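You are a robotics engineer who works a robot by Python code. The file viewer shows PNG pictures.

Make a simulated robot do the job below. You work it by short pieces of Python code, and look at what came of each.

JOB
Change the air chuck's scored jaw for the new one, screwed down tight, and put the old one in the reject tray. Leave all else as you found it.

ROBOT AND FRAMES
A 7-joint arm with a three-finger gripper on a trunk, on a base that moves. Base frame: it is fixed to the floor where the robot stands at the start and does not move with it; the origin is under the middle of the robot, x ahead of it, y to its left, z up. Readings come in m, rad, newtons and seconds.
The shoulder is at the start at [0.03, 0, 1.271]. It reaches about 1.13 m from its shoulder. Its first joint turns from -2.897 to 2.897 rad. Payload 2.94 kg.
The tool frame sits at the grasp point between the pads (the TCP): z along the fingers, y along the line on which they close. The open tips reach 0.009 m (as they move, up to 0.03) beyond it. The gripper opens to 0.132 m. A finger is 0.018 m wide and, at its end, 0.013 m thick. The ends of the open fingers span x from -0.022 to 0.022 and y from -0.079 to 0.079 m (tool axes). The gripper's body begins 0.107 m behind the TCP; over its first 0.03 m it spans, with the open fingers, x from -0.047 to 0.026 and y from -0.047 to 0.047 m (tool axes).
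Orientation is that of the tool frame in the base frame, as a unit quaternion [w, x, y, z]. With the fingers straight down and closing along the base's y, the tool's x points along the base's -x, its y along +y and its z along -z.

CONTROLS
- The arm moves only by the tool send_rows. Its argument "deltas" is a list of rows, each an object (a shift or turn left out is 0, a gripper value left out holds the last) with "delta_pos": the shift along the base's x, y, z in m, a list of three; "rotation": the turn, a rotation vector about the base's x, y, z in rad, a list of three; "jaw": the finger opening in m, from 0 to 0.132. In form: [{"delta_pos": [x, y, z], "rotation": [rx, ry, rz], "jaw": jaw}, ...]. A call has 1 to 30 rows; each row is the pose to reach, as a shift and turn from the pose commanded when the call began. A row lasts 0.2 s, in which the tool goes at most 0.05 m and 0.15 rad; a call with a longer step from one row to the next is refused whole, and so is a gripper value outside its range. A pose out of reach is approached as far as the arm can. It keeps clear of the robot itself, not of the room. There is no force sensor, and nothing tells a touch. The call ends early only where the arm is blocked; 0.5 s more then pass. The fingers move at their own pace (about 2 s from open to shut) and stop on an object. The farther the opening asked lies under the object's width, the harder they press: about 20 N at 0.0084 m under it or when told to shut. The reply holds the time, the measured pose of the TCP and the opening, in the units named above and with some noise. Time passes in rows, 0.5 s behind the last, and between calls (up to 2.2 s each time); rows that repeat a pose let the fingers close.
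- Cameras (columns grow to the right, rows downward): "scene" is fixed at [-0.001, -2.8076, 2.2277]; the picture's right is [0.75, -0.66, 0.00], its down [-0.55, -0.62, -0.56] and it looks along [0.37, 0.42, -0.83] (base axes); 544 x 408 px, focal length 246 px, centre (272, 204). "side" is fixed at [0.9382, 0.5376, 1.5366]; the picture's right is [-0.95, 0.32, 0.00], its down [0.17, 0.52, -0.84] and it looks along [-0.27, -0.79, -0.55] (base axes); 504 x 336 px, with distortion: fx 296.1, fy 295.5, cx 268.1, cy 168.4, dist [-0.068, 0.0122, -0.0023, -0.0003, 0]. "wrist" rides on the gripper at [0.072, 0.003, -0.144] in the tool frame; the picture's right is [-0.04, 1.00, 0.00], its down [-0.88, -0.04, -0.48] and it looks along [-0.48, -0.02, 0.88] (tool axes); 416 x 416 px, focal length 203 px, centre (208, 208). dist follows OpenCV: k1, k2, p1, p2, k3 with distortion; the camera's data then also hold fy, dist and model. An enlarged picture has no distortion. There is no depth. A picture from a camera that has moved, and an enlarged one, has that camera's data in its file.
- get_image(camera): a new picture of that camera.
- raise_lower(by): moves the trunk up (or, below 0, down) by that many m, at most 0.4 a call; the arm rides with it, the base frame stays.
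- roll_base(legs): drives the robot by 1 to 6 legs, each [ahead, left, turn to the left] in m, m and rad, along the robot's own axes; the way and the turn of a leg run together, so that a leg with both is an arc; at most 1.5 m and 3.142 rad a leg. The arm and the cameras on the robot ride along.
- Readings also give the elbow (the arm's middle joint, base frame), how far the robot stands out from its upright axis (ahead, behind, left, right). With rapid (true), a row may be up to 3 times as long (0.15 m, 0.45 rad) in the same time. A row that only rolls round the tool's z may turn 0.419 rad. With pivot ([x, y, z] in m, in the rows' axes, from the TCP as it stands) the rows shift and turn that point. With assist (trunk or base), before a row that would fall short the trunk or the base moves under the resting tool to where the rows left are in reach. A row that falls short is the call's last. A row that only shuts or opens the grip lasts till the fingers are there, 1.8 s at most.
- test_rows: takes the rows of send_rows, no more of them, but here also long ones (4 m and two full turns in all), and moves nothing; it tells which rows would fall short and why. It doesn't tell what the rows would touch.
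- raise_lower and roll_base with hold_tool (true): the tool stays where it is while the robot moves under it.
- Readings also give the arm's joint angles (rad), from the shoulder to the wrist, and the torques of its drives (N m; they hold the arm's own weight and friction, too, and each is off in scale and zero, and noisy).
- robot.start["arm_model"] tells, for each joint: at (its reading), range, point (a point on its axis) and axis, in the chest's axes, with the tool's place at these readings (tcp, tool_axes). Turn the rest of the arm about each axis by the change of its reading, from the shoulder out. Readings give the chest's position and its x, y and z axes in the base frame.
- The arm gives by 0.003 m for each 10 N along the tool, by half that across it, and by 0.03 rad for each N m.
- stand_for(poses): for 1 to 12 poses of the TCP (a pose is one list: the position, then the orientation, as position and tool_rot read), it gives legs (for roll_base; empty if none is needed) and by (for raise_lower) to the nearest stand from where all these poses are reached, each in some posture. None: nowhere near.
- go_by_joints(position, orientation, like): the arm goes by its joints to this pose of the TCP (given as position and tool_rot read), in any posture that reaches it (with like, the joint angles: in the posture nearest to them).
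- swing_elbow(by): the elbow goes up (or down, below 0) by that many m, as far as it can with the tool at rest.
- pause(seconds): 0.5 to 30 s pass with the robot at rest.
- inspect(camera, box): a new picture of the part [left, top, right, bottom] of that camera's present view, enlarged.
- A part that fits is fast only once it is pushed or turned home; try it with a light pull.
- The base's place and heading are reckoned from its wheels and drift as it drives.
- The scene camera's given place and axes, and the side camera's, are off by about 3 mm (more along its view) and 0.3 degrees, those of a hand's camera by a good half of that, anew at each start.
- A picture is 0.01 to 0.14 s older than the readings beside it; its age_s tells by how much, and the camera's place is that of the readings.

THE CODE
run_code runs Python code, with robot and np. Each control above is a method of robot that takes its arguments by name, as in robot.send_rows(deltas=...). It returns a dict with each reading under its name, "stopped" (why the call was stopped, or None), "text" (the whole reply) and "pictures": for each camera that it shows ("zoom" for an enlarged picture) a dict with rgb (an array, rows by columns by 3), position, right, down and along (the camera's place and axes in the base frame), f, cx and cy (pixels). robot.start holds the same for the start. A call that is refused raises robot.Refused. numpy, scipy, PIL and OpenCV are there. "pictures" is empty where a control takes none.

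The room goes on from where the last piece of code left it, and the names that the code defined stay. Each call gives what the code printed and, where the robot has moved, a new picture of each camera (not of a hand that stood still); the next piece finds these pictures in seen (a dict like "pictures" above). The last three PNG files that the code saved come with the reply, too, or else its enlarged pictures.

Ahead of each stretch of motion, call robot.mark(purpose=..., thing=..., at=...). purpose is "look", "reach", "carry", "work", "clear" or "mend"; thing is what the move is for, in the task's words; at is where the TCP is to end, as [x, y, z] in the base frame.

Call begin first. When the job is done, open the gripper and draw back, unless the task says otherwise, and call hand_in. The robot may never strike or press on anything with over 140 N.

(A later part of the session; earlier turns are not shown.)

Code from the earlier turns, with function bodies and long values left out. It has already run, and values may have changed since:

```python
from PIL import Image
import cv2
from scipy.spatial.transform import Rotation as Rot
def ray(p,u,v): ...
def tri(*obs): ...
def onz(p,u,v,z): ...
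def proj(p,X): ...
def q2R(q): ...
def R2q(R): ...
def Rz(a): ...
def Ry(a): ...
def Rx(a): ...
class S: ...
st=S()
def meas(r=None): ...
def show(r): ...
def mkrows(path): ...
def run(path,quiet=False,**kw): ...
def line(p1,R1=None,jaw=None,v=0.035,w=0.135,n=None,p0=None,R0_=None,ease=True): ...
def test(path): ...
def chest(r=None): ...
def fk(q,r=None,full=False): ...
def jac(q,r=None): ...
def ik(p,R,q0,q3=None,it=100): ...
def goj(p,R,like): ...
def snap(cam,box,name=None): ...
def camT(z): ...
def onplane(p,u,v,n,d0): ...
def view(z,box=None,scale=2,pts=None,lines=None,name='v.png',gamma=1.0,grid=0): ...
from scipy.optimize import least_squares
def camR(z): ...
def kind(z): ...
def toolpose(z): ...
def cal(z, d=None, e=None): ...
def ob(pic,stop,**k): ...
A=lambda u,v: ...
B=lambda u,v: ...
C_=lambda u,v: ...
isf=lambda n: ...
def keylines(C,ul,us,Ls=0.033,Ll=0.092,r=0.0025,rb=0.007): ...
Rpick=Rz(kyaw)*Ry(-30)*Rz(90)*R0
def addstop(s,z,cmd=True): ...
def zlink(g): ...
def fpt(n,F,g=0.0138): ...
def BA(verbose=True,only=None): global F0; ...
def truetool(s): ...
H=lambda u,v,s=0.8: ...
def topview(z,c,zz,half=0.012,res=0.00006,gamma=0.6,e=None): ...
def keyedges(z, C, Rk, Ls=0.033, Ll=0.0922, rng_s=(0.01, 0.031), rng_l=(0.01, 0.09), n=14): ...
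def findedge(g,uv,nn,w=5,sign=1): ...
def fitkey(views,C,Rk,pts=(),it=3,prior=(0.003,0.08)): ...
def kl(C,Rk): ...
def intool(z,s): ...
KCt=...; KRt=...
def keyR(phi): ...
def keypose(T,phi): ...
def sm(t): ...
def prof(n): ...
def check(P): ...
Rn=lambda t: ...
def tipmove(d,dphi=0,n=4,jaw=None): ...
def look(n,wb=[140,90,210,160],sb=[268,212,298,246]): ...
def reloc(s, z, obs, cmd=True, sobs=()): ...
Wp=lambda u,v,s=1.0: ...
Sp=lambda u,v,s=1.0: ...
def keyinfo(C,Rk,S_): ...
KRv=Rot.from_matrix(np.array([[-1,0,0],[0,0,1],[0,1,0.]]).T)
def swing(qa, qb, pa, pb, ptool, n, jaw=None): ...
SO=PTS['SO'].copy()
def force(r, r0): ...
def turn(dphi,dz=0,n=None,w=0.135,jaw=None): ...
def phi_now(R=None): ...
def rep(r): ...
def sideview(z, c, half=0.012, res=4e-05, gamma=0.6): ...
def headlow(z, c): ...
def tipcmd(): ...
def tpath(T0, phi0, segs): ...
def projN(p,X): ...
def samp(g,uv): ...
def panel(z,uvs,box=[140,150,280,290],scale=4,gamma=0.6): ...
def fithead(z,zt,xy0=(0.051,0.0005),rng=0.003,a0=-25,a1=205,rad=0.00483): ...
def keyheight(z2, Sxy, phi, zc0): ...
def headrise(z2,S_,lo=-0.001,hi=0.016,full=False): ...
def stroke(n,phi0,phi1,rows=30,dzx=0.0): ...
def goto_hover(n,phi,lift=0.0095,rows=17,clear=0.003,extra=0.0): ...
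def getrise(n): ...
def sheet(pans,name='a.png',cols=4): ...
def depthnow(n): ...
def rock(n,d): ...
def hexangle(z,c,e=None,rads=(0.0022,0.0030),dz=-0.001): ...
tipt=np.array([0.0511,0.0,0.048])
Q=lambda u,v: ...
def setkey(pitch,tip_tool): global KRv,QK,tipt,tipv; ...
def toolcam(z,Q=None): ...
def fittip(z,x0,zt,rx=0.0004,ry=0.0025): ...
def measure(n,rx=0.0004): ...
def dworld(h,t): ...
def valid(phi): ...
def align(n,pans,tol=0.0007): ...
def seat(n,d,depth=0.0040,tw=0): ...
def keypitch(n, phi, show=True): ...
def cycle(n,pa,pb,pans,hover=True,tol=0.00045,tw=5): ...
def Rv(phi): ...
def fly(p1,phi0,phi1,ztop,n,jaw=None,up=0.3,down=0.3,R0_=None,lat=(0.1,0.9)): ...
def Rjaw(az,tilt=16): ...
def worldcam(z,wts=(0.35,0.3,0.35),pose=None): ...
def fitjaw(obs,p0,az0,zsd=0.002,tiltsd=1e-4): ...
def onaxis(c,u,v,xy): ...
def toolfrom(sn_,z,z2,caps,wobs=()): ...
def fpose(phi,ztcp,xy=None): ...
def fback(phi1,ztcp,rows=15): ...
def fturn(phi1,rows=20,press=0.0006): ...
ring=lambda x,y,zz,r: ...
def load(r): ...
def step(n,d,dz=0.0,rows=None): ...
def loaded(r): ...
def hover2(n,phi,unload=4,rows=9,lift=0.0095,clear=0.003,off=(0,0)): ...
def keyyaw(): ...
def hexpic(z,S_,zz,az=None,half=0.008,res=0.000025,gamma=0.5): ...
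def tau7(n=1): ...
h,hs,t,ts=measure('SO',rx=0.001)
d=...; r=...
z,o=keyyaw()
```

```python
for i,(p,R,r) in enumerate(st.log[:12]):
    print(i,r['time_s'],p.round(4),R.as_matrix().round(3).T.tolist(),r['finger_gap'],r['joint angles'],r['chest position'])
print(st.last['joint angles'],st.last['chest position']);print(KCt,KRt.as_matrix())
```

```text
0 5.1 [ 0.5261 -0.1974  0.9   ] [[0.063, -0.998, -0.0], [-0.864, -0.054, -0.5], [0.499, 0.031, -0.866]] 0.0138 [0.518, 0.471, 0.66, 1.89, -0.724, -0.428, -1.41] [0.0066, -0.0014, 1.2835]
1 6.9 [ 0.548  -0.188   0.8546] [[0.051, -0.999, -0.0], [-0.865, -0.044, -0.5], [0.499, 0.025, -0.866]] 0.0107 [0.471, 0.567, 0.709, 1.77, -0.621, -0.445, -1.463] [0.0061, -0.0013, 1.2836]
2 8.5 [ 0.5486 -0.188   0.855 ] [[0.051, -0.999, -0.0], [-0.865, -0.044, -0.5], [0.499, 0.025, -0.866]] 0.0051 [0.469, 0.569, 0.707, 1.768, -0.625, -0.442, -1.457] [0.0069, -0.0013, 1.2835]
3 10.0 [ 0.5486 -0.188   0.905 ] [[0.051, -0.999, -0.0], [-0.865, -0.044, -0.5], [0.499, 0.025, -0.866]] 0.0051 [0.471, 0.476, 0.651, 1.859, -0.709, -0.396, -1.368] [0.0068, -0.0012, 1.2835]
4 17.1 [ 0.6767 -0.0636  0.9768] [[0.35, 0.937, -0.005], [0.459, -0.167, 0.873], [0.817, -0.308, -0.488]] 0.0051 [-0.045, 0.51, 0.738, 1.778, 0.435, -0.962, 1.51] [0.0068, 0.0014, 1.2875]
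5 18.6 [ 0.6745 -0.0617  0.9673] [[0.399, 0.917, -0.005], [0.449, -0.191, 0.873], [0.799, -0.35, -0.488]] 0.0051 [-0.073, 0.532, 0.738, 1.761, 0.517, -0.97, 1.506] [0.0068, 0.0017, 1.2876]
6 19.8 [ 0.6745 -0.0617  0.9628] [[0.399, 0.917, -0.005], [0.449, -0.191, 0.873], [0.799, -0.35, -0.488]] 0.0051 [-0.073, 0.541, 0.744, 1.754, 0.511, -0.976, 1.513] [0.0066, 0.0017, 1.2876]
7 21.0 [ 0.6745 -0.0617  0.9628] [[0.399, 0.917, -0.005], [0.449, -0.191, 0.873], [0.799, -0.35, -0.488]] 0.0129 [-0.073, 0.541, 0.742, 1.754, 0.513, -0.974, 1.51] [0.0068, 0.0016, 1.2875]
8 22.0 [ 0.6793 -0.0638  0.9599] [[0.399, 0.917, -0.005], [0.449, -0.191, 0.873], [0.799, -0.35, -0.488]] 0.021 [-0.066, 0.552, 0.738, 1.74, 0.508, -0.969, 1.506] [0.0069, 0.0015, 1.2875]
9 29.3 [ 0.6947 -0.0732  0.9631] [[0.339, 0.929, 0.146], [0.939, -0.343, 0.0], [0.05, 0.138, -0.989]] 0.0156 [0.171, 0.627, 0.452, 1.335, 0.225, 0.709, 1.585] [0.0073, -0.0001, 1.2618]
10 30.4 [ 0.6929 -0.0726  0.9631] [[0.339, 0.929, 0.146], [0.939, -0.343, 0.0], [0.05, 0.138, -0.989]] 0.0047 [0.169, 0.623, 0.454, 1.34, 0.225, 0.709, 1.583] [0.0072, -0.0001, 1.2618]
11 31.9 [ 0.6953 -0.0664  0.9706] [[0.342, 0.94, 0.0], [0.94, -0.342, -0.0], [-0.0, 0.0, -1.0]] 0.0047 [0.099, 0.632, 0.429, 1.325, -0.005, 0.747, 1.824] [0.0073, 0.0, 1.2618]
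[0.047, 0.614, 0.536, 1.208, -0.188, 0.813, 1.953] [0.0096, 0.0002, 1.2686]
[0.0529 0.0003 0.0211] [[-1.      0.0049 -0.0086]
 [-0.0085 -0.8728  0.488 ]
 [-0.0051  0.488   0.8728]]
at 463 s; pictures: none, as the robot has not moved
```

```python
def keyRd(phi,dr):
    Rk=keyR(phi);return Rot.from_rotvec(Rk.as_matrix()[:,2]*np.radians(dr))*Rk
T0=tipcmd();P=[]
for ph,dr in((-104,0),(-103,2),(-103,4.5),(-103,6)):
    R=keyRd(ph,dr)*KRv.inv();T=T0-keyR(ph).apply([0.0015,0,0])*np.radians(dr);P.append((T-R.apply(tipt),R,None))
P+=[(P[-1][0],P[-1][1],0.028)]
robot.mark(purpose='clear',thing='hex key (leave standing in the socket to regrip)',at=list(map(float,P[-1][0])))
r=run(P);st.phi=-103
def keyfit_socket(phi0,dr0,wb=[140,90,290,240],sb=[250,192,310,242],C0=None):
    zw=worldcam(snap('wrist',wb,'kw'));zs=cal(snap('side',sb,'ks'))
    Rk=keyRd(phi0,dr0);Tp=SO+[0,0,-0.0033];C=Tp-Rk.apply([0,0.033,0])
    return zw,zs,C,Rk
zw,zs,C,Rk=keyfit_socket(-102,8)
view(zw,scale=2,lines=kl(C,Rk),name='a.png',gamma=0.7);view(zs,scale=2,lines=kl(C,Rk),name='b.png',gamma=0.7);
```

```text
t 465.2 stop None p [ 0.7001 -0.0723  0.9648] dp(mm) [-0.0564 -0.4239 -0.8065] dR(mrad) [-2.1972 -0.8531  1.5402] gap 0.0281
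   q [0.094, 0.616, 0.538, 1.215, -0.054, 0.773, 1.74] tau [-0.44, -33.03, -23.62, -11.6, -0.22, -0.1, -0.08]
at 465 s; pictures: scene, wrist, side, a.png, b.png
```

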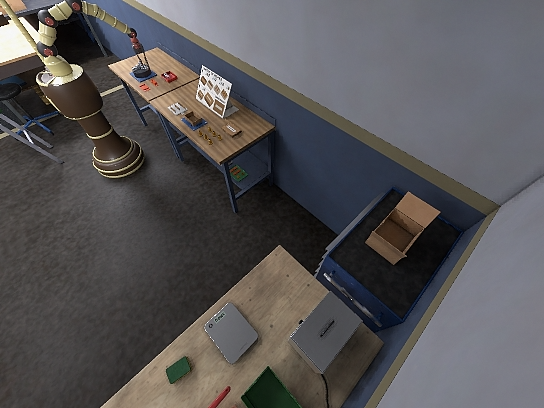

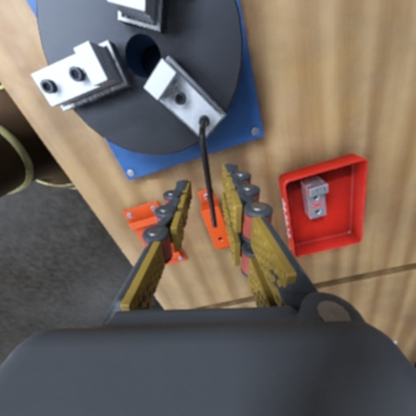

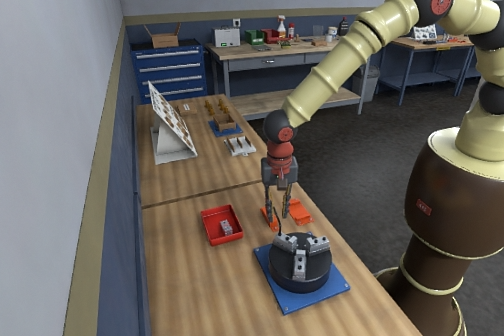

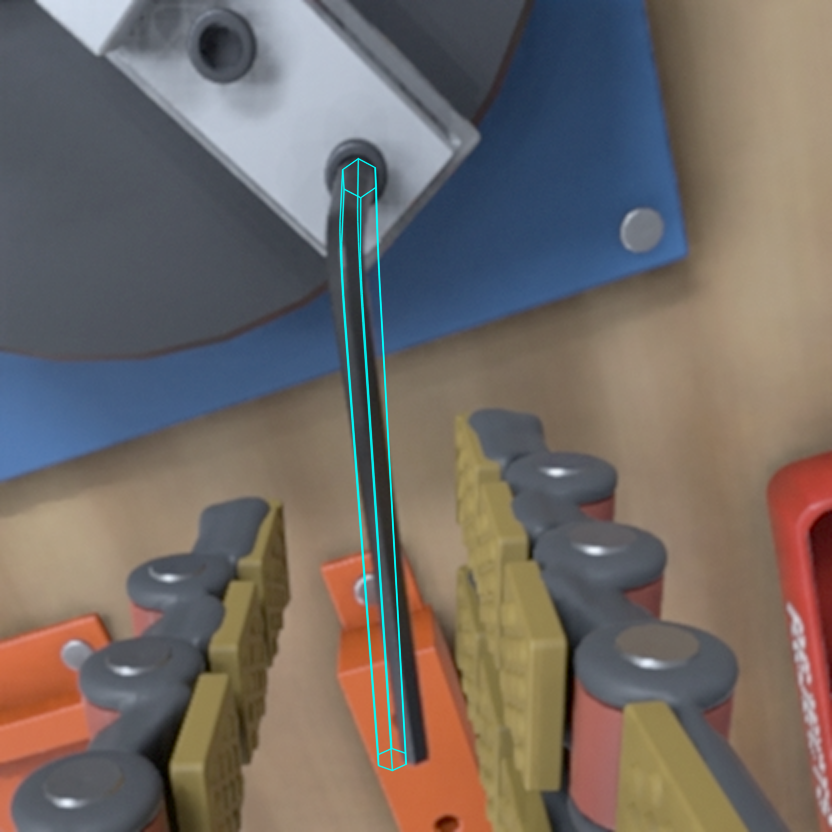

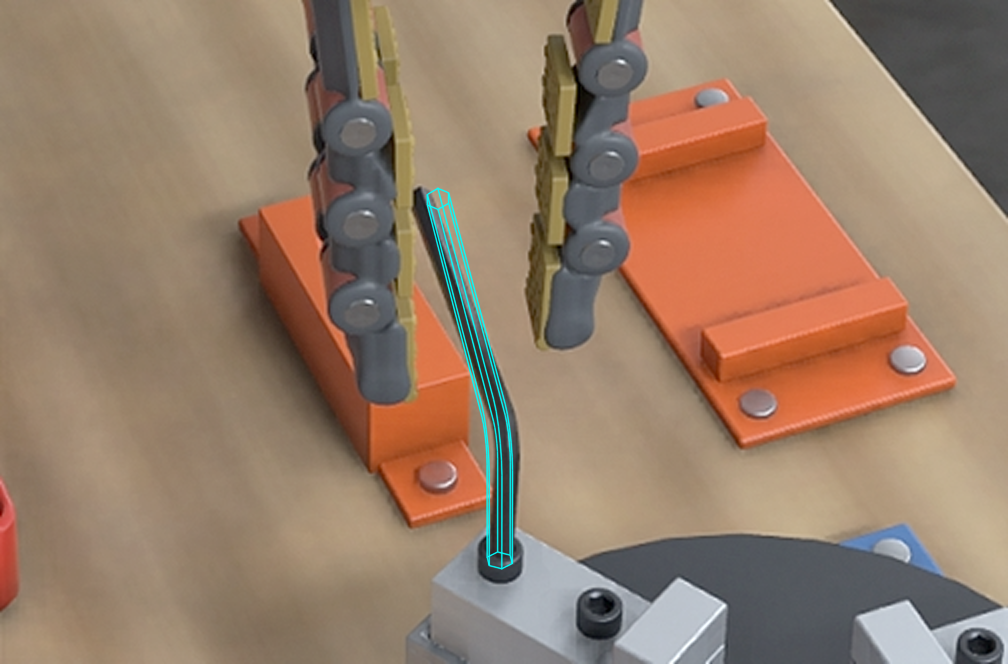

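```python
Tp=SO+[0,0,-0.0033]
def kp(x):
    Rk=keyRd(x[0],x[1]);Rk=Rot.from_rotvec(Rk.as_matrix()[:,0]*np.radians(x[2]))*Rk
    return Tp+x[3:6]-Rk.apply([0,0.033,0]),Rk
def f(x):
    C,Rk=kp(x);E=C+Rk.apply([0.0922,0,0]);K=C+Rk.apply([0.012,0,0])
    return np.r_[(proj(zw,E)-np.array([413,752])/2)/2,(proj(zs,E)-np.array([424,198])/2)/2,(proj(zw,K)[0]-350/2)/1.5,x[3:6]/0.0004]
x=least_squares(f,[-99,8,0,0,0,0],x_scale=[1,1,1,.001,.001,.001]).x;print(x);C,Rk=kp(x)
C1,Rk1=fitkey([(zw,dict(rng_l=(0.009,0.09),rng_s=(0.012,0.026))),(zs,dict(rng_l=(0.009,0.088),rng_s=(0.01,0.026)))],C,Rk,prior=(0.0008,0.03))
keyinfo(C1,Rk1,SO)
view(zw,scale=2,lines=kl(C1,Rk1),name='a.png',gamma=0.7);view(zs,scale=2,lines=kl(C1,Rk1),name='b.png',gamma=0.7);
```

```text
[-97.9156   8.1552   5.5799   0.       0.0001  -0.    ]
edges 112 rms 1.4314406961671615 sd [ 0.1983  0.6145  0.9578 24.2286 13.7104  3.4912]
corner [ 0.7096 -0.0232  0.9561] phi -98.4 droop 13.1 roll 3.4 tip-S [ 0.4   3.57 -0.01]
at 465 s; pictures: a.png, b.png
```

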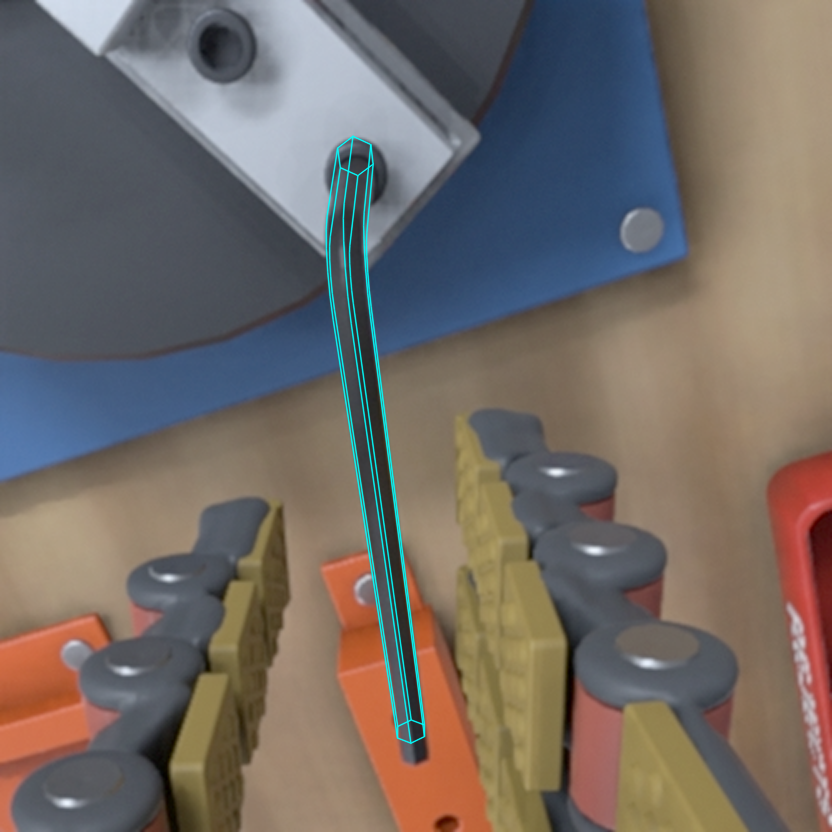

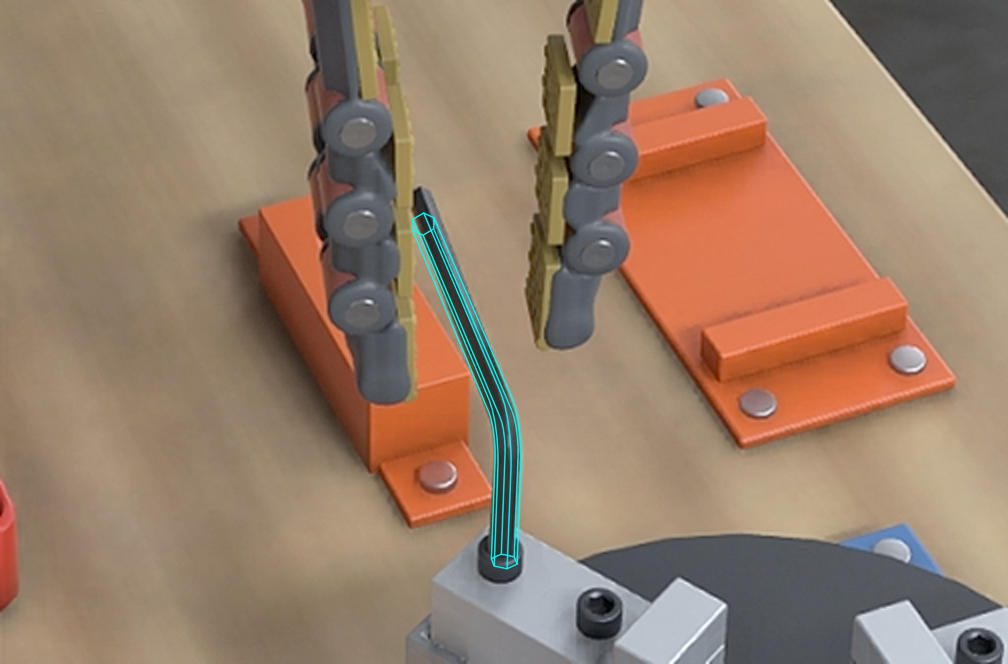

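```python
x[2]=4.8;x[1]=8.6;x[0]=-98.2;C,Rk=kp(x)
view(zw,scale=2,lines=kl(C,Rk),name='a.png',gamma=0.7);view(zs,scale=2,lines=kl(C,Rk),name='b.png',gamma=0.7)
KCn=np.array([0.0529,0.0,0.0205])
Rg=Rk*KRt.inv();pg=C-Rg.apply(KCn);print(pg,Rg.as_matrix().T.round(3))
qa=np.array(st.last['joint angles']);qa2,_=ik(st.p,st.R,qa,qa[2]);qb,e=ik(pg,Rg,[-0.07,0.55,0.74,1.74,0.3,-0.97,1.51],qa[2]);print(qa,qa2,qb,e)
pt=np.array([0,0,0.0205])
P=swing(qa2,qb,st.p+st.R.apply(pt),pg+Rg.apply(pt),pt,16,jaw=0.028)
check(P);print(P[-1][0]-pg,(P[-1][1]*Rg.inv()).magnitude())
for p,R,_ in P:print([(R.inv().apply(C+Rk.apply([t,0,0])-p)*1000).round(1) for t in(0.028,0.052,0.076)])
r=test(P)
```

```text
[ 0.6832 -0.0746  0.9539] [[ 0.133  0.981  0.144]
 [ 0.391 -0.185  0.902]
 [ 0.911 -0.064 -0.408]]
[ 0.094  0.616  0.538  1.215 -0.054  0.773  1.74 ] [ 0.0977  0.6284  0.538   1.1993 -0.0457  0.7781  1.7326] [ 0.1466  0.6941  0.538   1.9065 -0.0779 -1.1506  1.7321] 1.4509809789790413e-09
rows 16 max step [0.0016 0.0844]
[ 0. -0.  0.] 4.2108537871789e-09
[array([21.6,  0.2, 16. ]), array([-1.9,  2. , 20.3]), array([-25.4,   3.8,  24.7])]
[array([21.8,  0.3, 16.2]), array([-1.7,  1.9, 20.4]), array([-25.3,   3.4,  24.6])]
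[array([22.1,  0.5, 16.6]), array([-1.5,  1.7, 20.6]), array([-25.2,   2.9,  24.6])]
[array([22.3,  0.6, 16.9]), array([-1.3,  1.5, 20.7]), array([-25. ,   2.3,  24.4])]
[array([22.6,  0.7, 17.3]), array([-1.1,  1.3, 20.7]), array([-24.9,   1.8,  24.2])]
[array([22.8,  0.8, 17.7]), array([-0.9,  1.1, 20.8]), array([-24.7,   1.4,  23.9])]
[array([23.1,  0.8, 18. ]), array([-0.7,  0.9, 20.8]), array([-24.6,   1. ,  23.6])]
[array([23.3,  0.8, 18.4]), array([-0.5,  0.7, 20.8]), array([-24.4,   0.6,  23.3])]
[array([23.6,  0.7, 18.7]), array([-0.3,  0.5, 20.8]), array([-24.3,   0.3,  22.9])]
[array([23.8,  0.6, 19. ]), array([-0.1,  0.3, 20.8]), array([-24.1,   0. ,  22.5])]
[array([24. ,  0.5, 19.3]), array([ 0.1,  0.1, 20.7]), array([-23.9,  -0.2,  22.1])]
[array([24.2,  0.4, 19.6]), array([ 0.3, -0. , 20.6]), array([-23.7,  -0.4,  21.6])]
[array([24.5,  0.2, 19.9]), array([ 0.5, -0.2, 20.5]), array([-23.5,  -0.5,  21.1])]
[array([24.7, -0. , 20.1]), array([ 0.7, -0.3, 20.4]), array([-23.3,  -0.6,  20.7])]
[array([24.8, -0.2, 20.3]), array([ 0.8, -0.4, 20.3]), array([-23.2,  -0.6,  20.3])]
[array([24.9, -0.2, 20.4]), array([ 0.9, -0.4, 20.2]), array([-23.1,  -0.6,  20.1])]
every row is in reach
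at 465 s; pictures: scene, wrist, side, a.png, b.png
```

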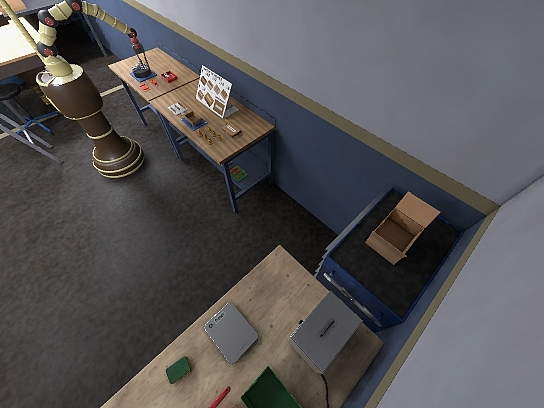

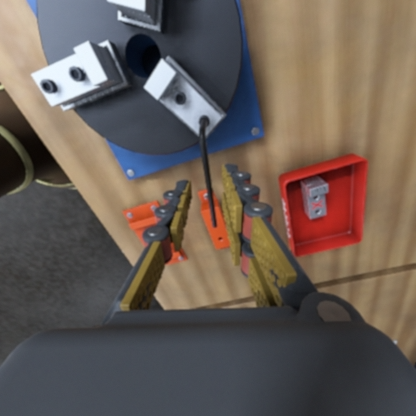

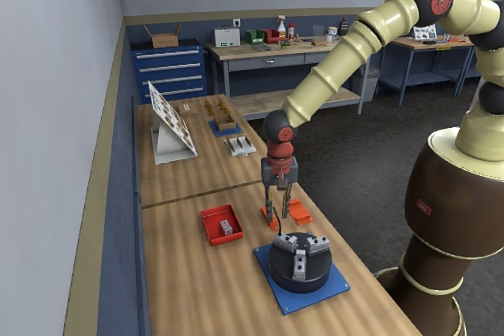

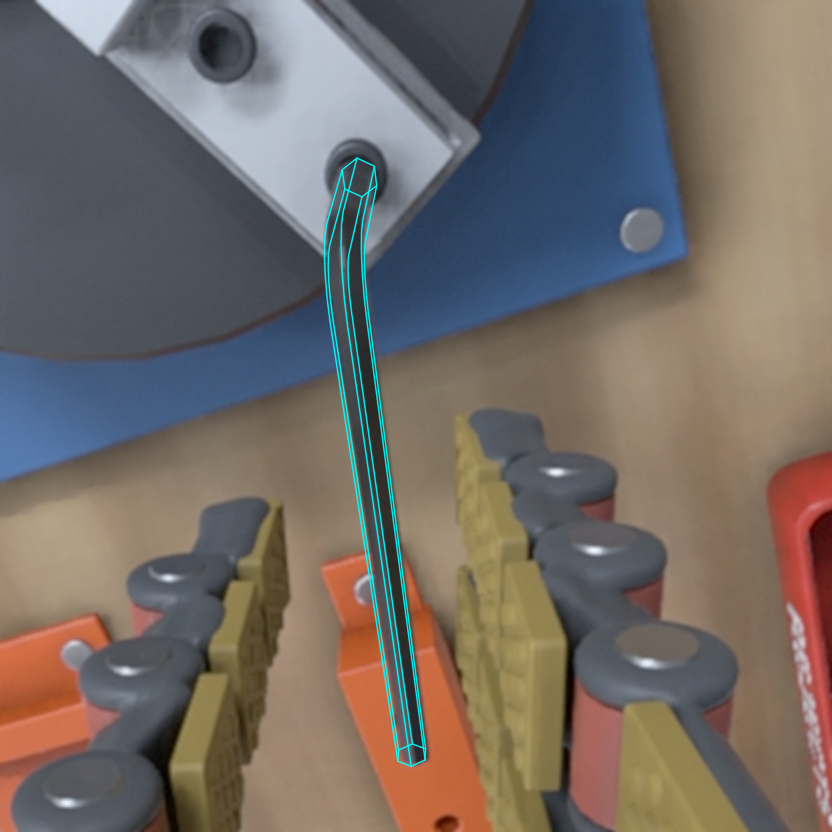

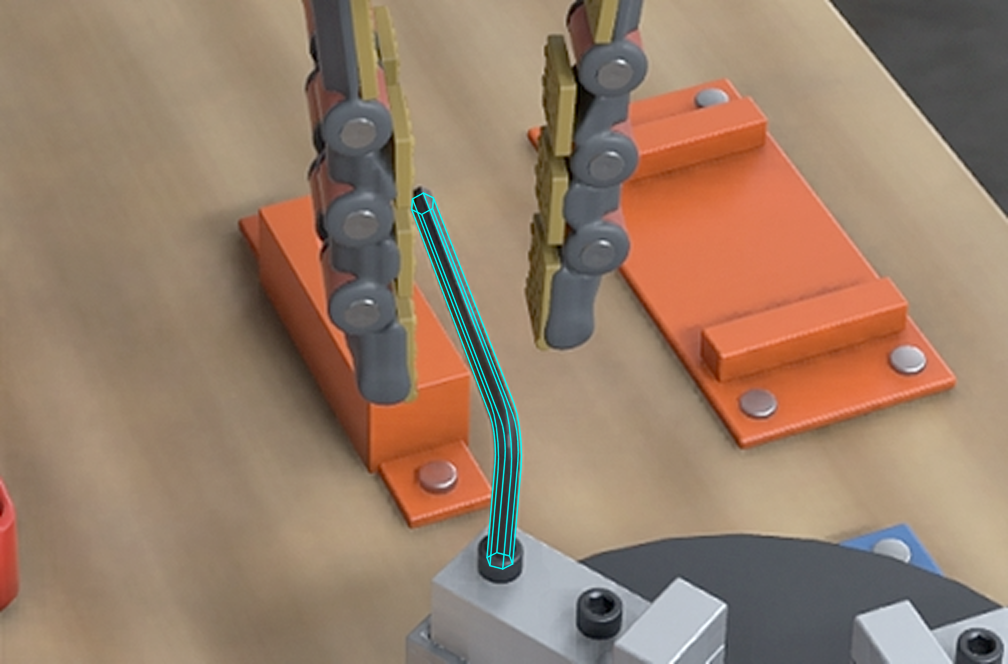

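```python
KCn=np.array([0.0529,0.0,0.0215]);pg=C-Rg.apply(KCn)
qb,e=ik(pg,Rg,qb,qa[2])
P=swing(qa2,qb,st.p+st.R.apply(pt),pg+Rg.apply(pt),pt,16,jaw=0.028)
P=[(p,R,0.028 if i<13 else 0.016) for i,(p,R,_) in enumerate(P)]
robot.mark(purpose='reach',thing='hex key (from the side)',at=list(map(float,pg)))
r=run(P)
zw=worldcam(snap('wrist',[140,90,290,240],'kw'));zs=cal(snap('side',[250,192,310,242],'ks'))
view(zw,scale=2,lines=kl(C,Rk),name='a.png',gamma=0.7);view(zs,scale=2,lines=kl(C,Rk),name='b.png',gamma=0.7);
```

```text
t 468.7 stop None p [ 0.6825 -0.076   0.954 ] dp(mm) [ 0.2293 -1.443  -0.3577] dR(mrad) [0.5165 2.8155 2.2211] gap 0.0158
   q [0.143, 0.36, 1.093, 1.541, -0.082, -1.004, 1.745] tau [-0.63, -25.19, -19.39, -7.14, -0.03, -2.49, -0.09]
at 469 s; pictures: scene, wrist, side, a.png, b.png
```

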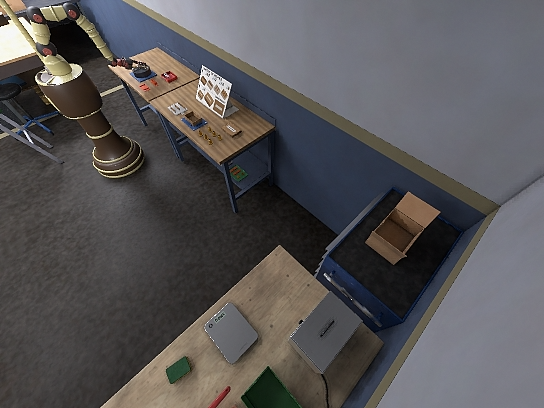

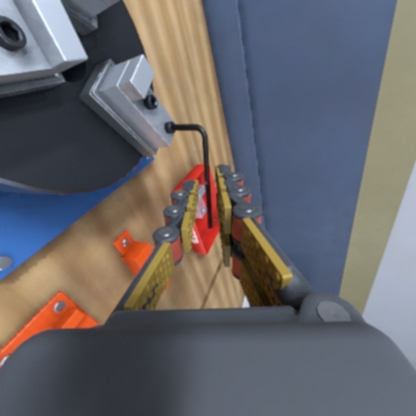

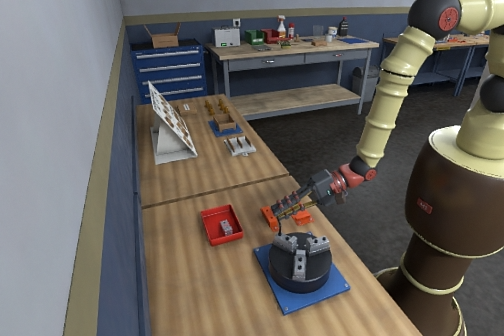

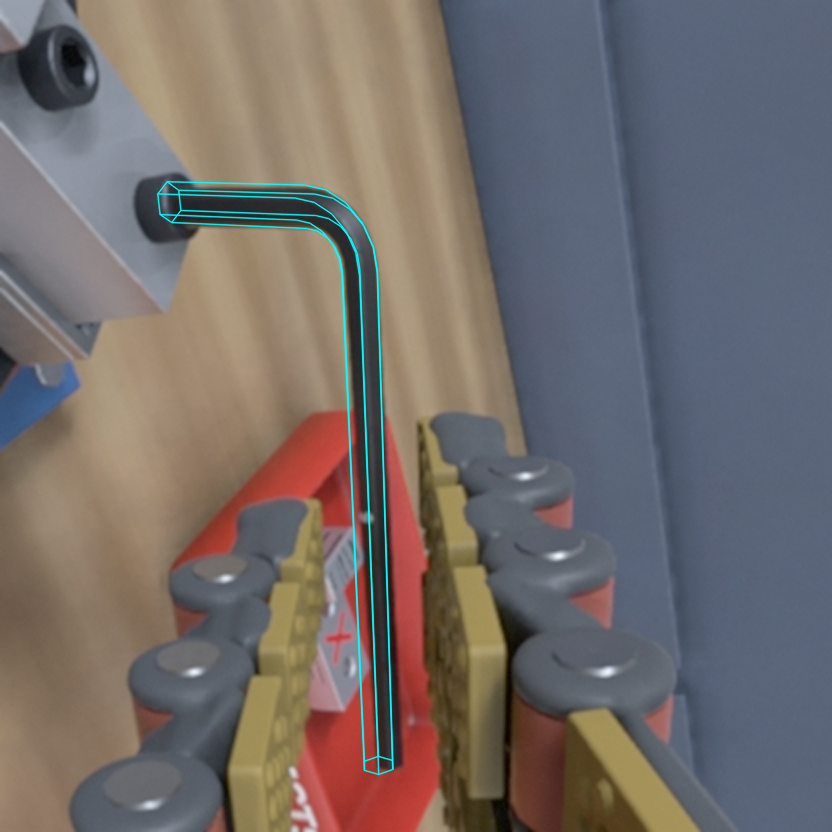

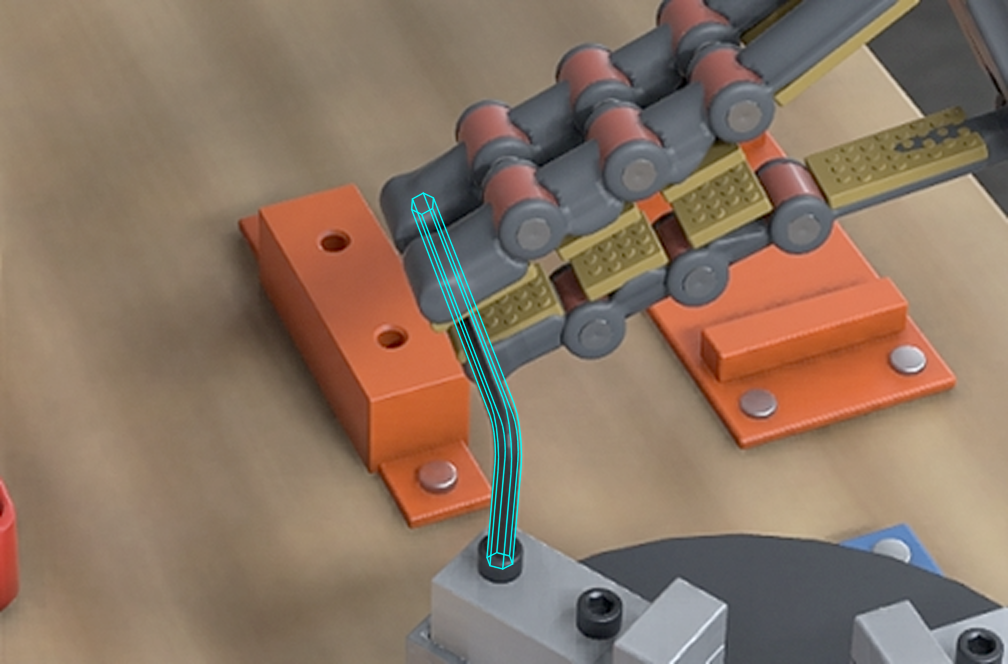

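```python
r=run([(st.p,st.R,0.0)]);rep(r)
if 0.004<r['finger_gap']<0.0058:
    us=Rk.apply([0,1,0]);p0=st.p.copy()
    up=np.array([0,0,1.])*0.5-us*0.5
    robot.mark(purpose='carry',thing='hex key back to its rest',at=[0.548,-0.188,0.855])
    r=run([(p0+up*d,st.R,None) for d in(0.002,0.007,0.015,0.024)]);rep(r)
zw=worldcam(snap('wrist',[140,90,290,240],'kw'));zs=cal(snap('side',[250,188,310,238],'ks'))
p,R=zw['tcp'];C2=p+R.apply(KCn);Rk2=R*KRt
view(zw,scale=2,lines=kl(C2,Rk2),name='a.png',gamma=0.7);view(zs,scale=2,lines=kl(C2,Rk2),name='b.png',gamma=0.7);
```

```text
t 469.7 stop None p [ 0.6822 -0.0759  0.9545] dp(mm) [-0.0707 -1.343   0.1423] dR(mrad) [-1.3299  4.8636  2.8   ] gap 0.0053
   q [0.143, 0.36, 1.093, 1.543, -0.08, -1.004, 1.744] tau [-0.85, -25.32, -19.37, -6.69, -0.05, -2.47, -0.15]
phi cmd -97.7 meas -97.6 defl tool mm [-1.3  0.3 -0. ] rot [ 5.  1. -3.] gap 0.0053 tau [-0.85, -25.32, -19.37, -6.69, -0.05, -2.47, -0.15]
t 471.0 stop None p [ 0.6811 -0.076   0.9782] dp(mm) [0.0782 0.1836 0.0189] dR(mrad) [-1.3299  4.8636  2.8   ] gap 0.0053
   q [0.147, 0.304, 1.079, 1.585, -0.087, -0.977, 1.747] tau [-0.64, -24.35, -19.84, -7.25, -0.11, -2.43, -0.05]
phi cmd -97.7 meas -97.6 defl tool mm [0.2 0.  0.1] rot [ 5.  1. -3.] gap 0.0053 tau [-0.64, -24.35, -19.84, -7.25, -0.11, -2.43, -0.05]
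at 471 s; pictures: scene, wrist, side, a.png, b.png
```

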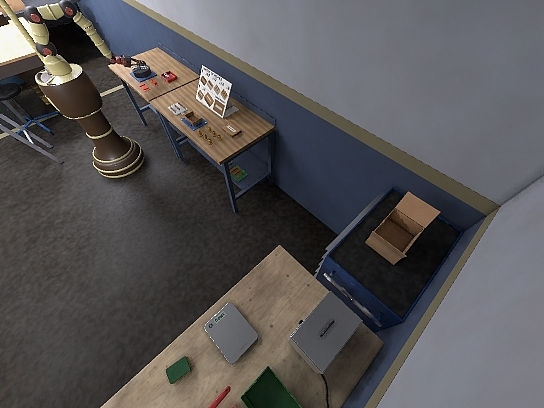

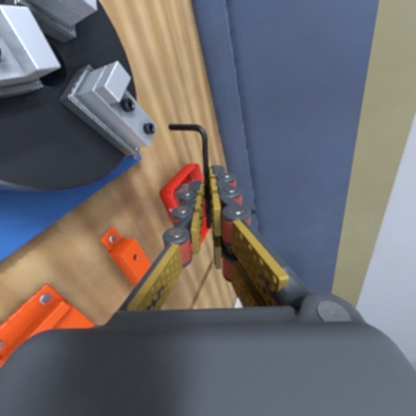

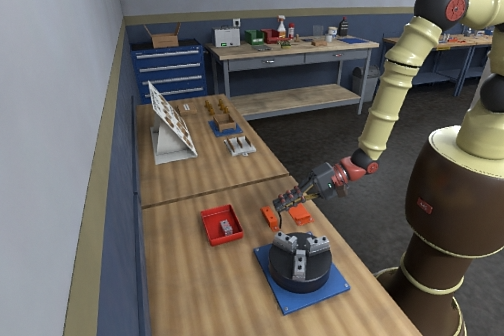

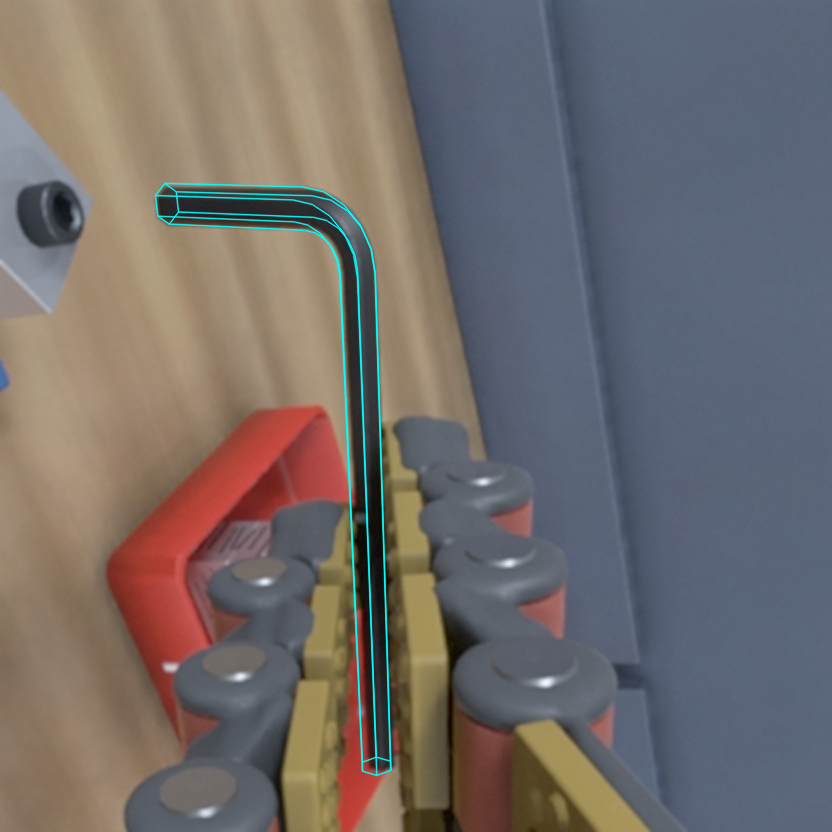

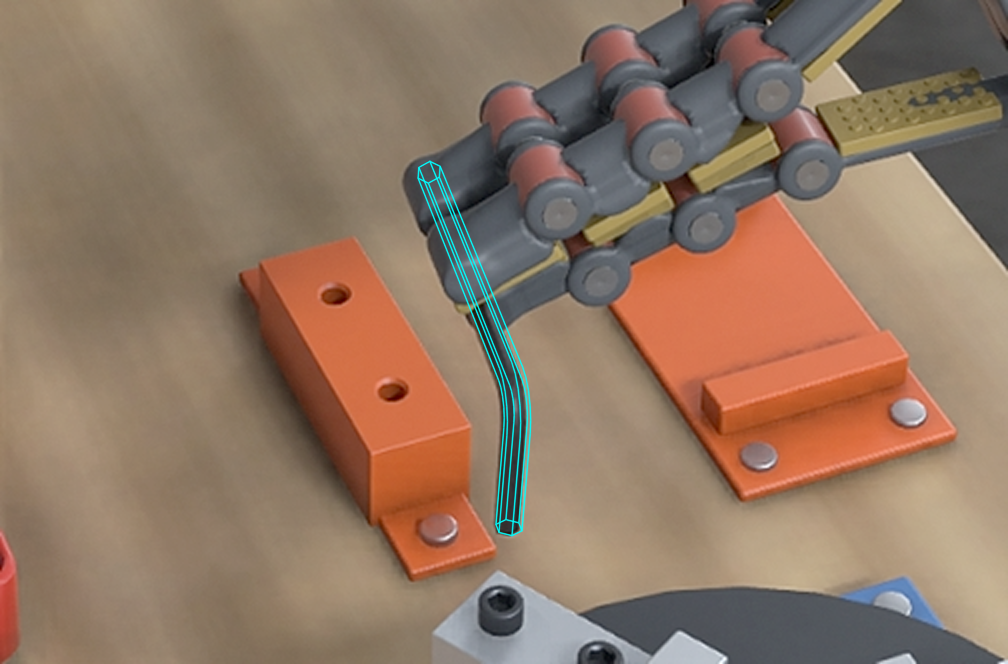

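```python
C3,Rk3=fitkey([(zw,dict(rng_l=(0.009,0.03),rng_s=(0.01,0.03))),(zw,dict(rng_l=(0.075,0.09),rng_s=None)),(zs,dict(rng_l=(0.009,0.02),rng_s=(0.01,0.03)))],C2,Rk2,prior=(0.001,0.02))
p,R=zw['tcp'];print('in tool',R.inv().apply(C3-p)*1000,((R.inv()*Rk3)*KRt.inv()).as_rotvec()*57.3)
Pp=np.array([0.5484,-0.188,0.8550]);print('key at place',Pp+Rpick.apply(KCn),Pp+Rpick.apply(KCn+KRt.apply([0.092,0,0])),Pp+Rpick.apply(KCn+KRt.apply([0,0.033,0])))
dR=(st.R*Rn(1).inv()).as_rotvec();p0=st.p.copy();p1=Pp+[0,0,0.016];P=[]
for t in prof(29):
    u=min(t/0.9,1);u=0.75*u+0.25*sm(u)
    R=Rot.from_rotvec(dR*(1-u))*Rn(1-u)
    p=p0+(p1-p0)*sm(t/0.85);p[2]=p0[2]+0.012*sm(t/0.2)+(p1[2]-p0[2]-0.012)*sm((t-0.4)/0.6)
    P.append((p,R,None))
check(P)
for q3 in(1.08,0.7):
    q=np.array(st.last['joint angles']);o=[]
    for p,R,_ in P:q,e=ik(p,R,q,q3);o.append(q.copy())
    print(np.array(o)[::4].round(2),np.abs(np.diff(np.array(o),axis=0)).max(0).round(2))
for p,R,_ in P[::2]:print(p.round(3),(p+R.apply(KCn+KRt.apply([0,0.033,0]))).round(3),(p+R.apply(KCn+KRt.apply([0.092,0,0]))).round(3),(p+R.apply([0.09,0,-0.144])).round(3))
r=test(P)
```

```text
edges 140 rms 0.6698895634523474 sd [0.1475 0.1115 0.0966 3.744  8.4214 8.2115]
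in tool [52.7865  0.1144 22.3979] [ 0.693  -0.0635 -0.4476]
key at place [ 0.5618 -0.2403  0.8364] [ 0.5576 -0.1484  0.8372] [ 0.5948 -0.2388  0.8368]
rows 29 max step [0.0135 0.1577]
[[ 0.15  0.31  1.08  1.57 -0.09 -0.96  1.71]
 [ 0.19  0.23  1.08  1.6  -0.17 -0.84  1.3 ]
 [ 0.27  0.16  1.08  1.64 -0.32 -0.71  0.81]
 [ 0.36  0.09  1.08  1.67 -0.52 -0.58  0.3 ]
 [ 0.44  0.11  1.08  1.66 -0.7  -0.49 -0.21]
 [ 0.48  0.18  1.08  1.61 -0.82 -0.42 -0.72]
 [ 0.48  0.26  1.08  1.54 -0.9  -0.34 -1.13]
 [ 0.47  0.29  1.08  1.53 -0.87 -0.34 -1.19]] [0.02 0.02 0.   0.02 0.05 0.03 0.13]
[[ 0.15  0.55  0.7   1.82 -0.09 -1.08  1.7 ]
 [ 0.19  0.47  0.7   1.85 -0.16 -0.95  1.28]
 [ 0.27  0.4   0.7   1.89 -0.28 -0.82  0.76]
 [ 0.36  0.34  0.7   1.92 -0.44 -0.69  0.21]
 [ 0.44  0.36  0.7   1.91 -0.58 -0.59 -0.35]
 [ 0.48  0.43  0.7   1.87 -0.66 -0.5  -0.89]
 [ 0.48  0.5   0.7   1.8  -0.69 -0.41 -1.35]
 [ 0.47  0.52  0.7   1.79 -0.68 -0.42 -1.4 ]] [0.02 0.02 0.   0.02 0.04 0.04 0.14]
[ 0.681 -0.076  0.978] [ 0.71  -0.022  0.943] [ 0.695 -0.116  0.965] [0.561 0.021 1.048]
[ 0.678 -0.079  0.982] [ 0.7   -0.029  0.936] [ 0.695 -0.119  0.975] [0.551 0.018 1.041]
[ 0.67  -0.085  0.988] [ 0.683 -0.045  0.932] [ 0.692 -0.124  0.988] [0.534 0.006 1.034]
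[ 0.658 -0.095  0.99 ] [ 0.663 -0.067  0.925] [ 0.686 -0.129  0.997] [ 0.512 -0.016  1.024]
[ 0.644 -0.108  0.99 ] [ 0.641 -0.095  0.92 ] [ 0.677 -0.134  1.002] [ 0.487 -0.047  1.016]
[ 0.627 -0.122  0.99 ] [ 0.62  -0.127  0.92 ] [ 0.666 -0.138  1.005] [ 0.463 -0.086  1.014]
[ 0.61  -0.136  0.988] [ 0.602 -0.159  0.922] [ 0.652 -0.14   1.004] [ 0.443 -0.128  1.016]
[ 0.593 -0.15   0.978] [ 0.588 -0.189  0.919] [ 0.635 -0.142  0.991] [ 0.429 -0.171  1.016]
[ 0.578 -0.163  0.961] [ 0.58  -0.214  0.911] [ 0.617 -0.144  0.969] [ 0.424 -0.211  1.015]
[ 0.564 -0.174  0.941] [ 0.577 -0.232  0.901] [ 0.599 -0.146  0.942] [ 0.427 -0.243  1.013]
[ 0.555 -0.183  0.919] [ 0.578 -0.242  0.888] [ 0.582 -0.148  0.914] [ 0.438 -0.266  1.01 ]
[ 0.549 -0.187  0.899] [ 0.584 -0.244  0.875] [ 0.568 -0.149  0.887] [ 0.455 -0.279  1.007]
[ 0.548 -0.188  0.882] [ 0.593 -0.24   0.863] [ 0.559 -0.148  0.865] [ 0.477 -0.282  1.005]
[ 0.548 -0.188  0.873] [ 0.595 -0.239  0.854] [ 0.558 -0.148  0.855] [ 0.481 -0.282  0.997]
[ 0.548 -0.188  0.871] [ 0.595 -0.239  0.853] [ 0.558 -0.148  0.853] [ 0.481 -0.282  0.996]
every row is in reach
at 471 s; pictures: scene, wrist, side
```

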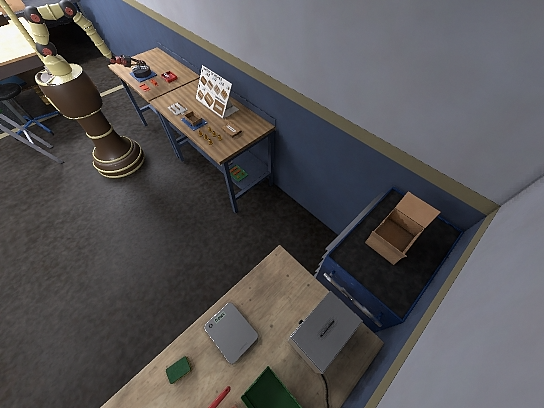

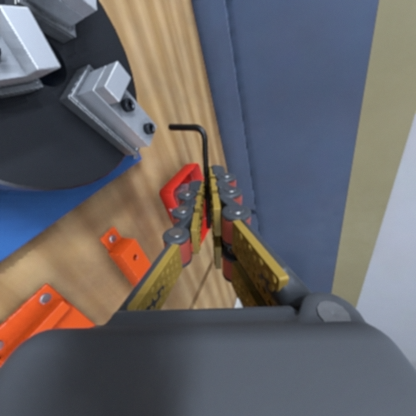

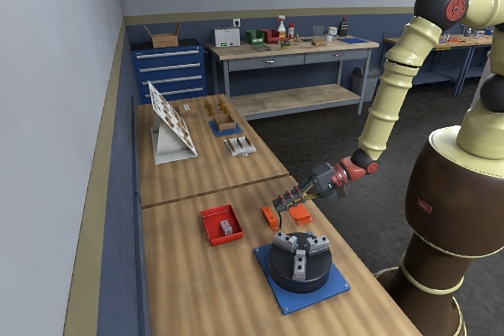

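```python
KCn=np.array([0.0528,0.0001,0.0221])
Pp=np.array([0.5618,-0.2397,0.8365])-Rpick.apply(KCn);print(Pp)
p1=Pp+[0,0,0.016];P=[]
for t in prof(30):
    u=min(t/0.93,1);u=0.82*u+0.18*sm(u)
    R=Rot.from_rotvec(dR*(1-u))*Rn(1-u)
    p=p0+(p1-p0)*sm(t/0.87);p[2]=p0[2]+0.02*sm(t/0.17)+(p1[2]-p0[2]-0.02)*sm((t-0.35)/0.65)
    P.append((p,R,None))
check(P)
robot.mark(purpose='carry',thing='hex key back to its rest',at=list(map(float,Pp)))
r=run(P)
zw=worldcam(snap('wrist',[140,90,290,240],'kw'));zs=cal(snap('side',[275,185,330,228],'ks'))
p,R=zw['tcp'];C2=p+R.apply(KCn);Rk2=R*KRt
KCo=np.array([0.5618,-0.2397,0.8365]);Rko=Rpick*KRt
view(zw,scale=2,lines=kl(C2,Rk2)+kl(KCo,Rko),name='a.png',gamma=0.7);view(zs,scale=2,lines=kl(C2,Rk2)+kl(KCo,Rko),name='b.png',gamma=0.7);
```

```text
[ 0.5482 -0.1875  0.8557]
rows 30 max step [0.0134 0.1426]
t 478.0 stop None p [ 0.5483 -0.1868  0.872 ] dp(mm) [0.1207 0.7223 0.3108] dR(mrad) [0.0382 3.1234 3.5594] gap 0.0053
   q [0.469, 0.164, 1.257, 1.415, -1.014, -0.298, -1.04] tau [-0.23, -23.18, -20.24, -7.81, -0.01, -1.3, -0.13]
at 478 s; pictures: scene, wrist, side, a.png, b.png
```

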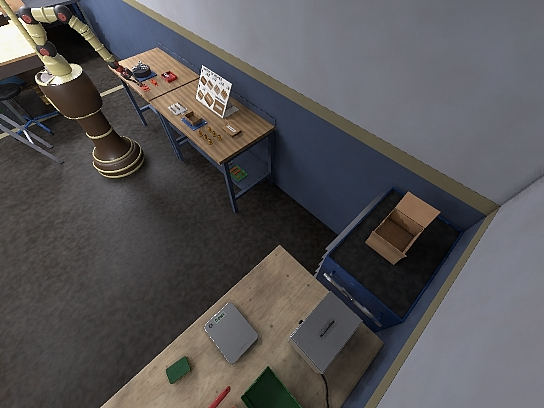

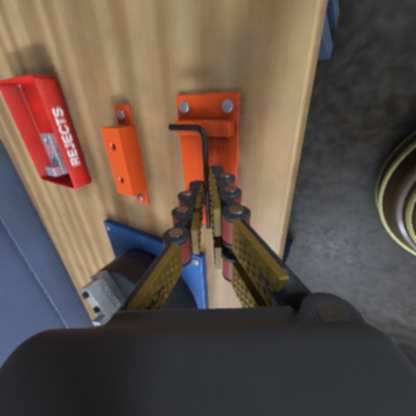

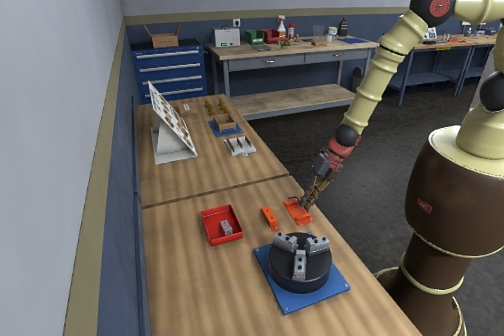

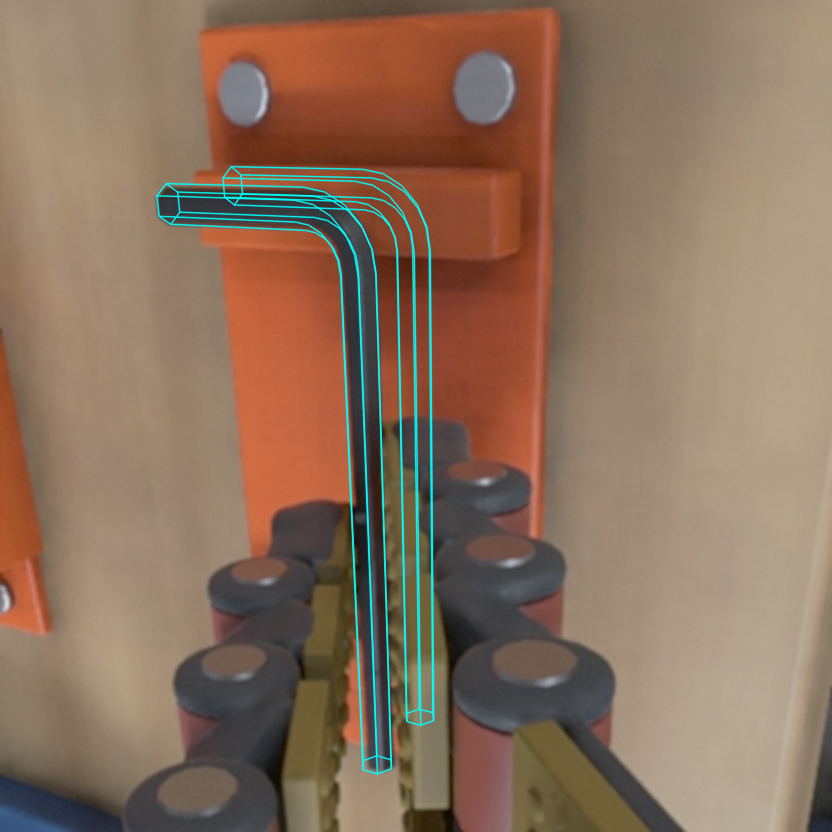

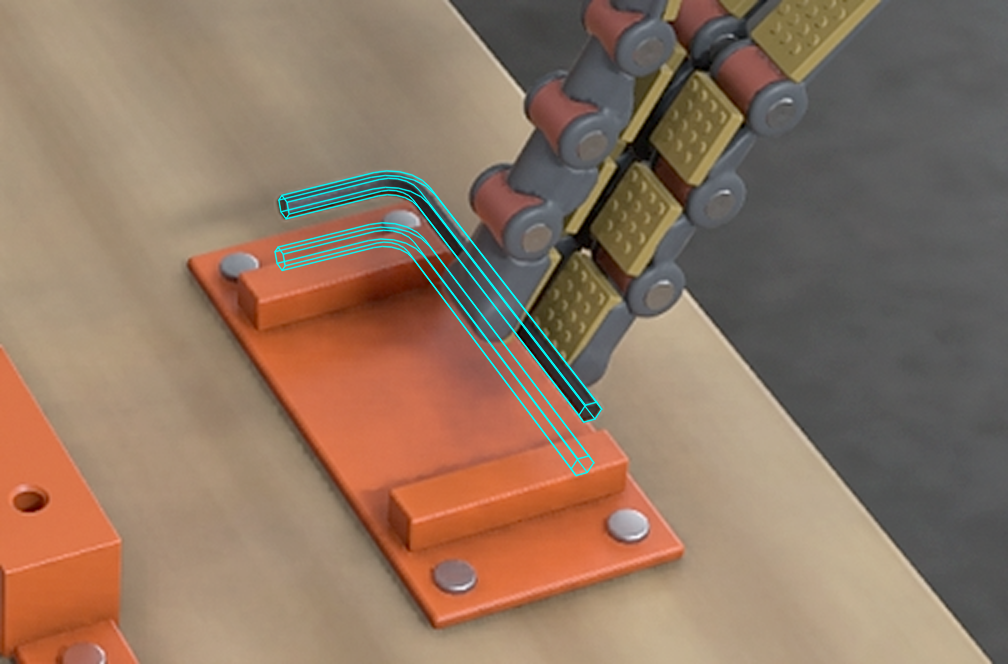

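```python
Pq=Pp+[0,0.001,-0.0003]
P=[(Pq+[0,0,d],Rpick,None) for d in(0.010,0.004,0.001,0.0)]+[(Pq,Rpick,None)]
r=run(P);rep(r)
zs=cal(snap('side',[275,185,330,228],'ks'));zw=worldcam(snap('wrist',[140,90,290,240],'kw'))
KCo=np.array([0.5618,-0.2387,0.8365])
view(zw,scale=2,lines=kl(KCo,Rko),name='a.png',gamma=0.7);view(zs,scale=2,name='b.png',gamma=0.7);
```

```text
t 479.1 stop None p [ 0.5489 -0.1878  0.8557] dp(mm) [ 0.7207 -1.2777  0.3108] dR(mrad) [-3.0496  2.6812  4.2301] gap 0.0053
   q [0.469, 0.183, 1.299, 1.365, -0.981, -0.304, -1.077] tau [0.0, -22.73, -19.27, -7.14, -0.03, -1.12, -0.04]
phi cmd 92.9 meas 93.1 defl tool mm [ 1.3 -0.7  0.1] rot [-3.  0. -5.] gap 0.0053 tau [0.0, -22.73, -19.27, -7.14, -0.03, -1.12, -0.04]
at 479 s; pictures: scene, wrist, side, a.png, b.png
```

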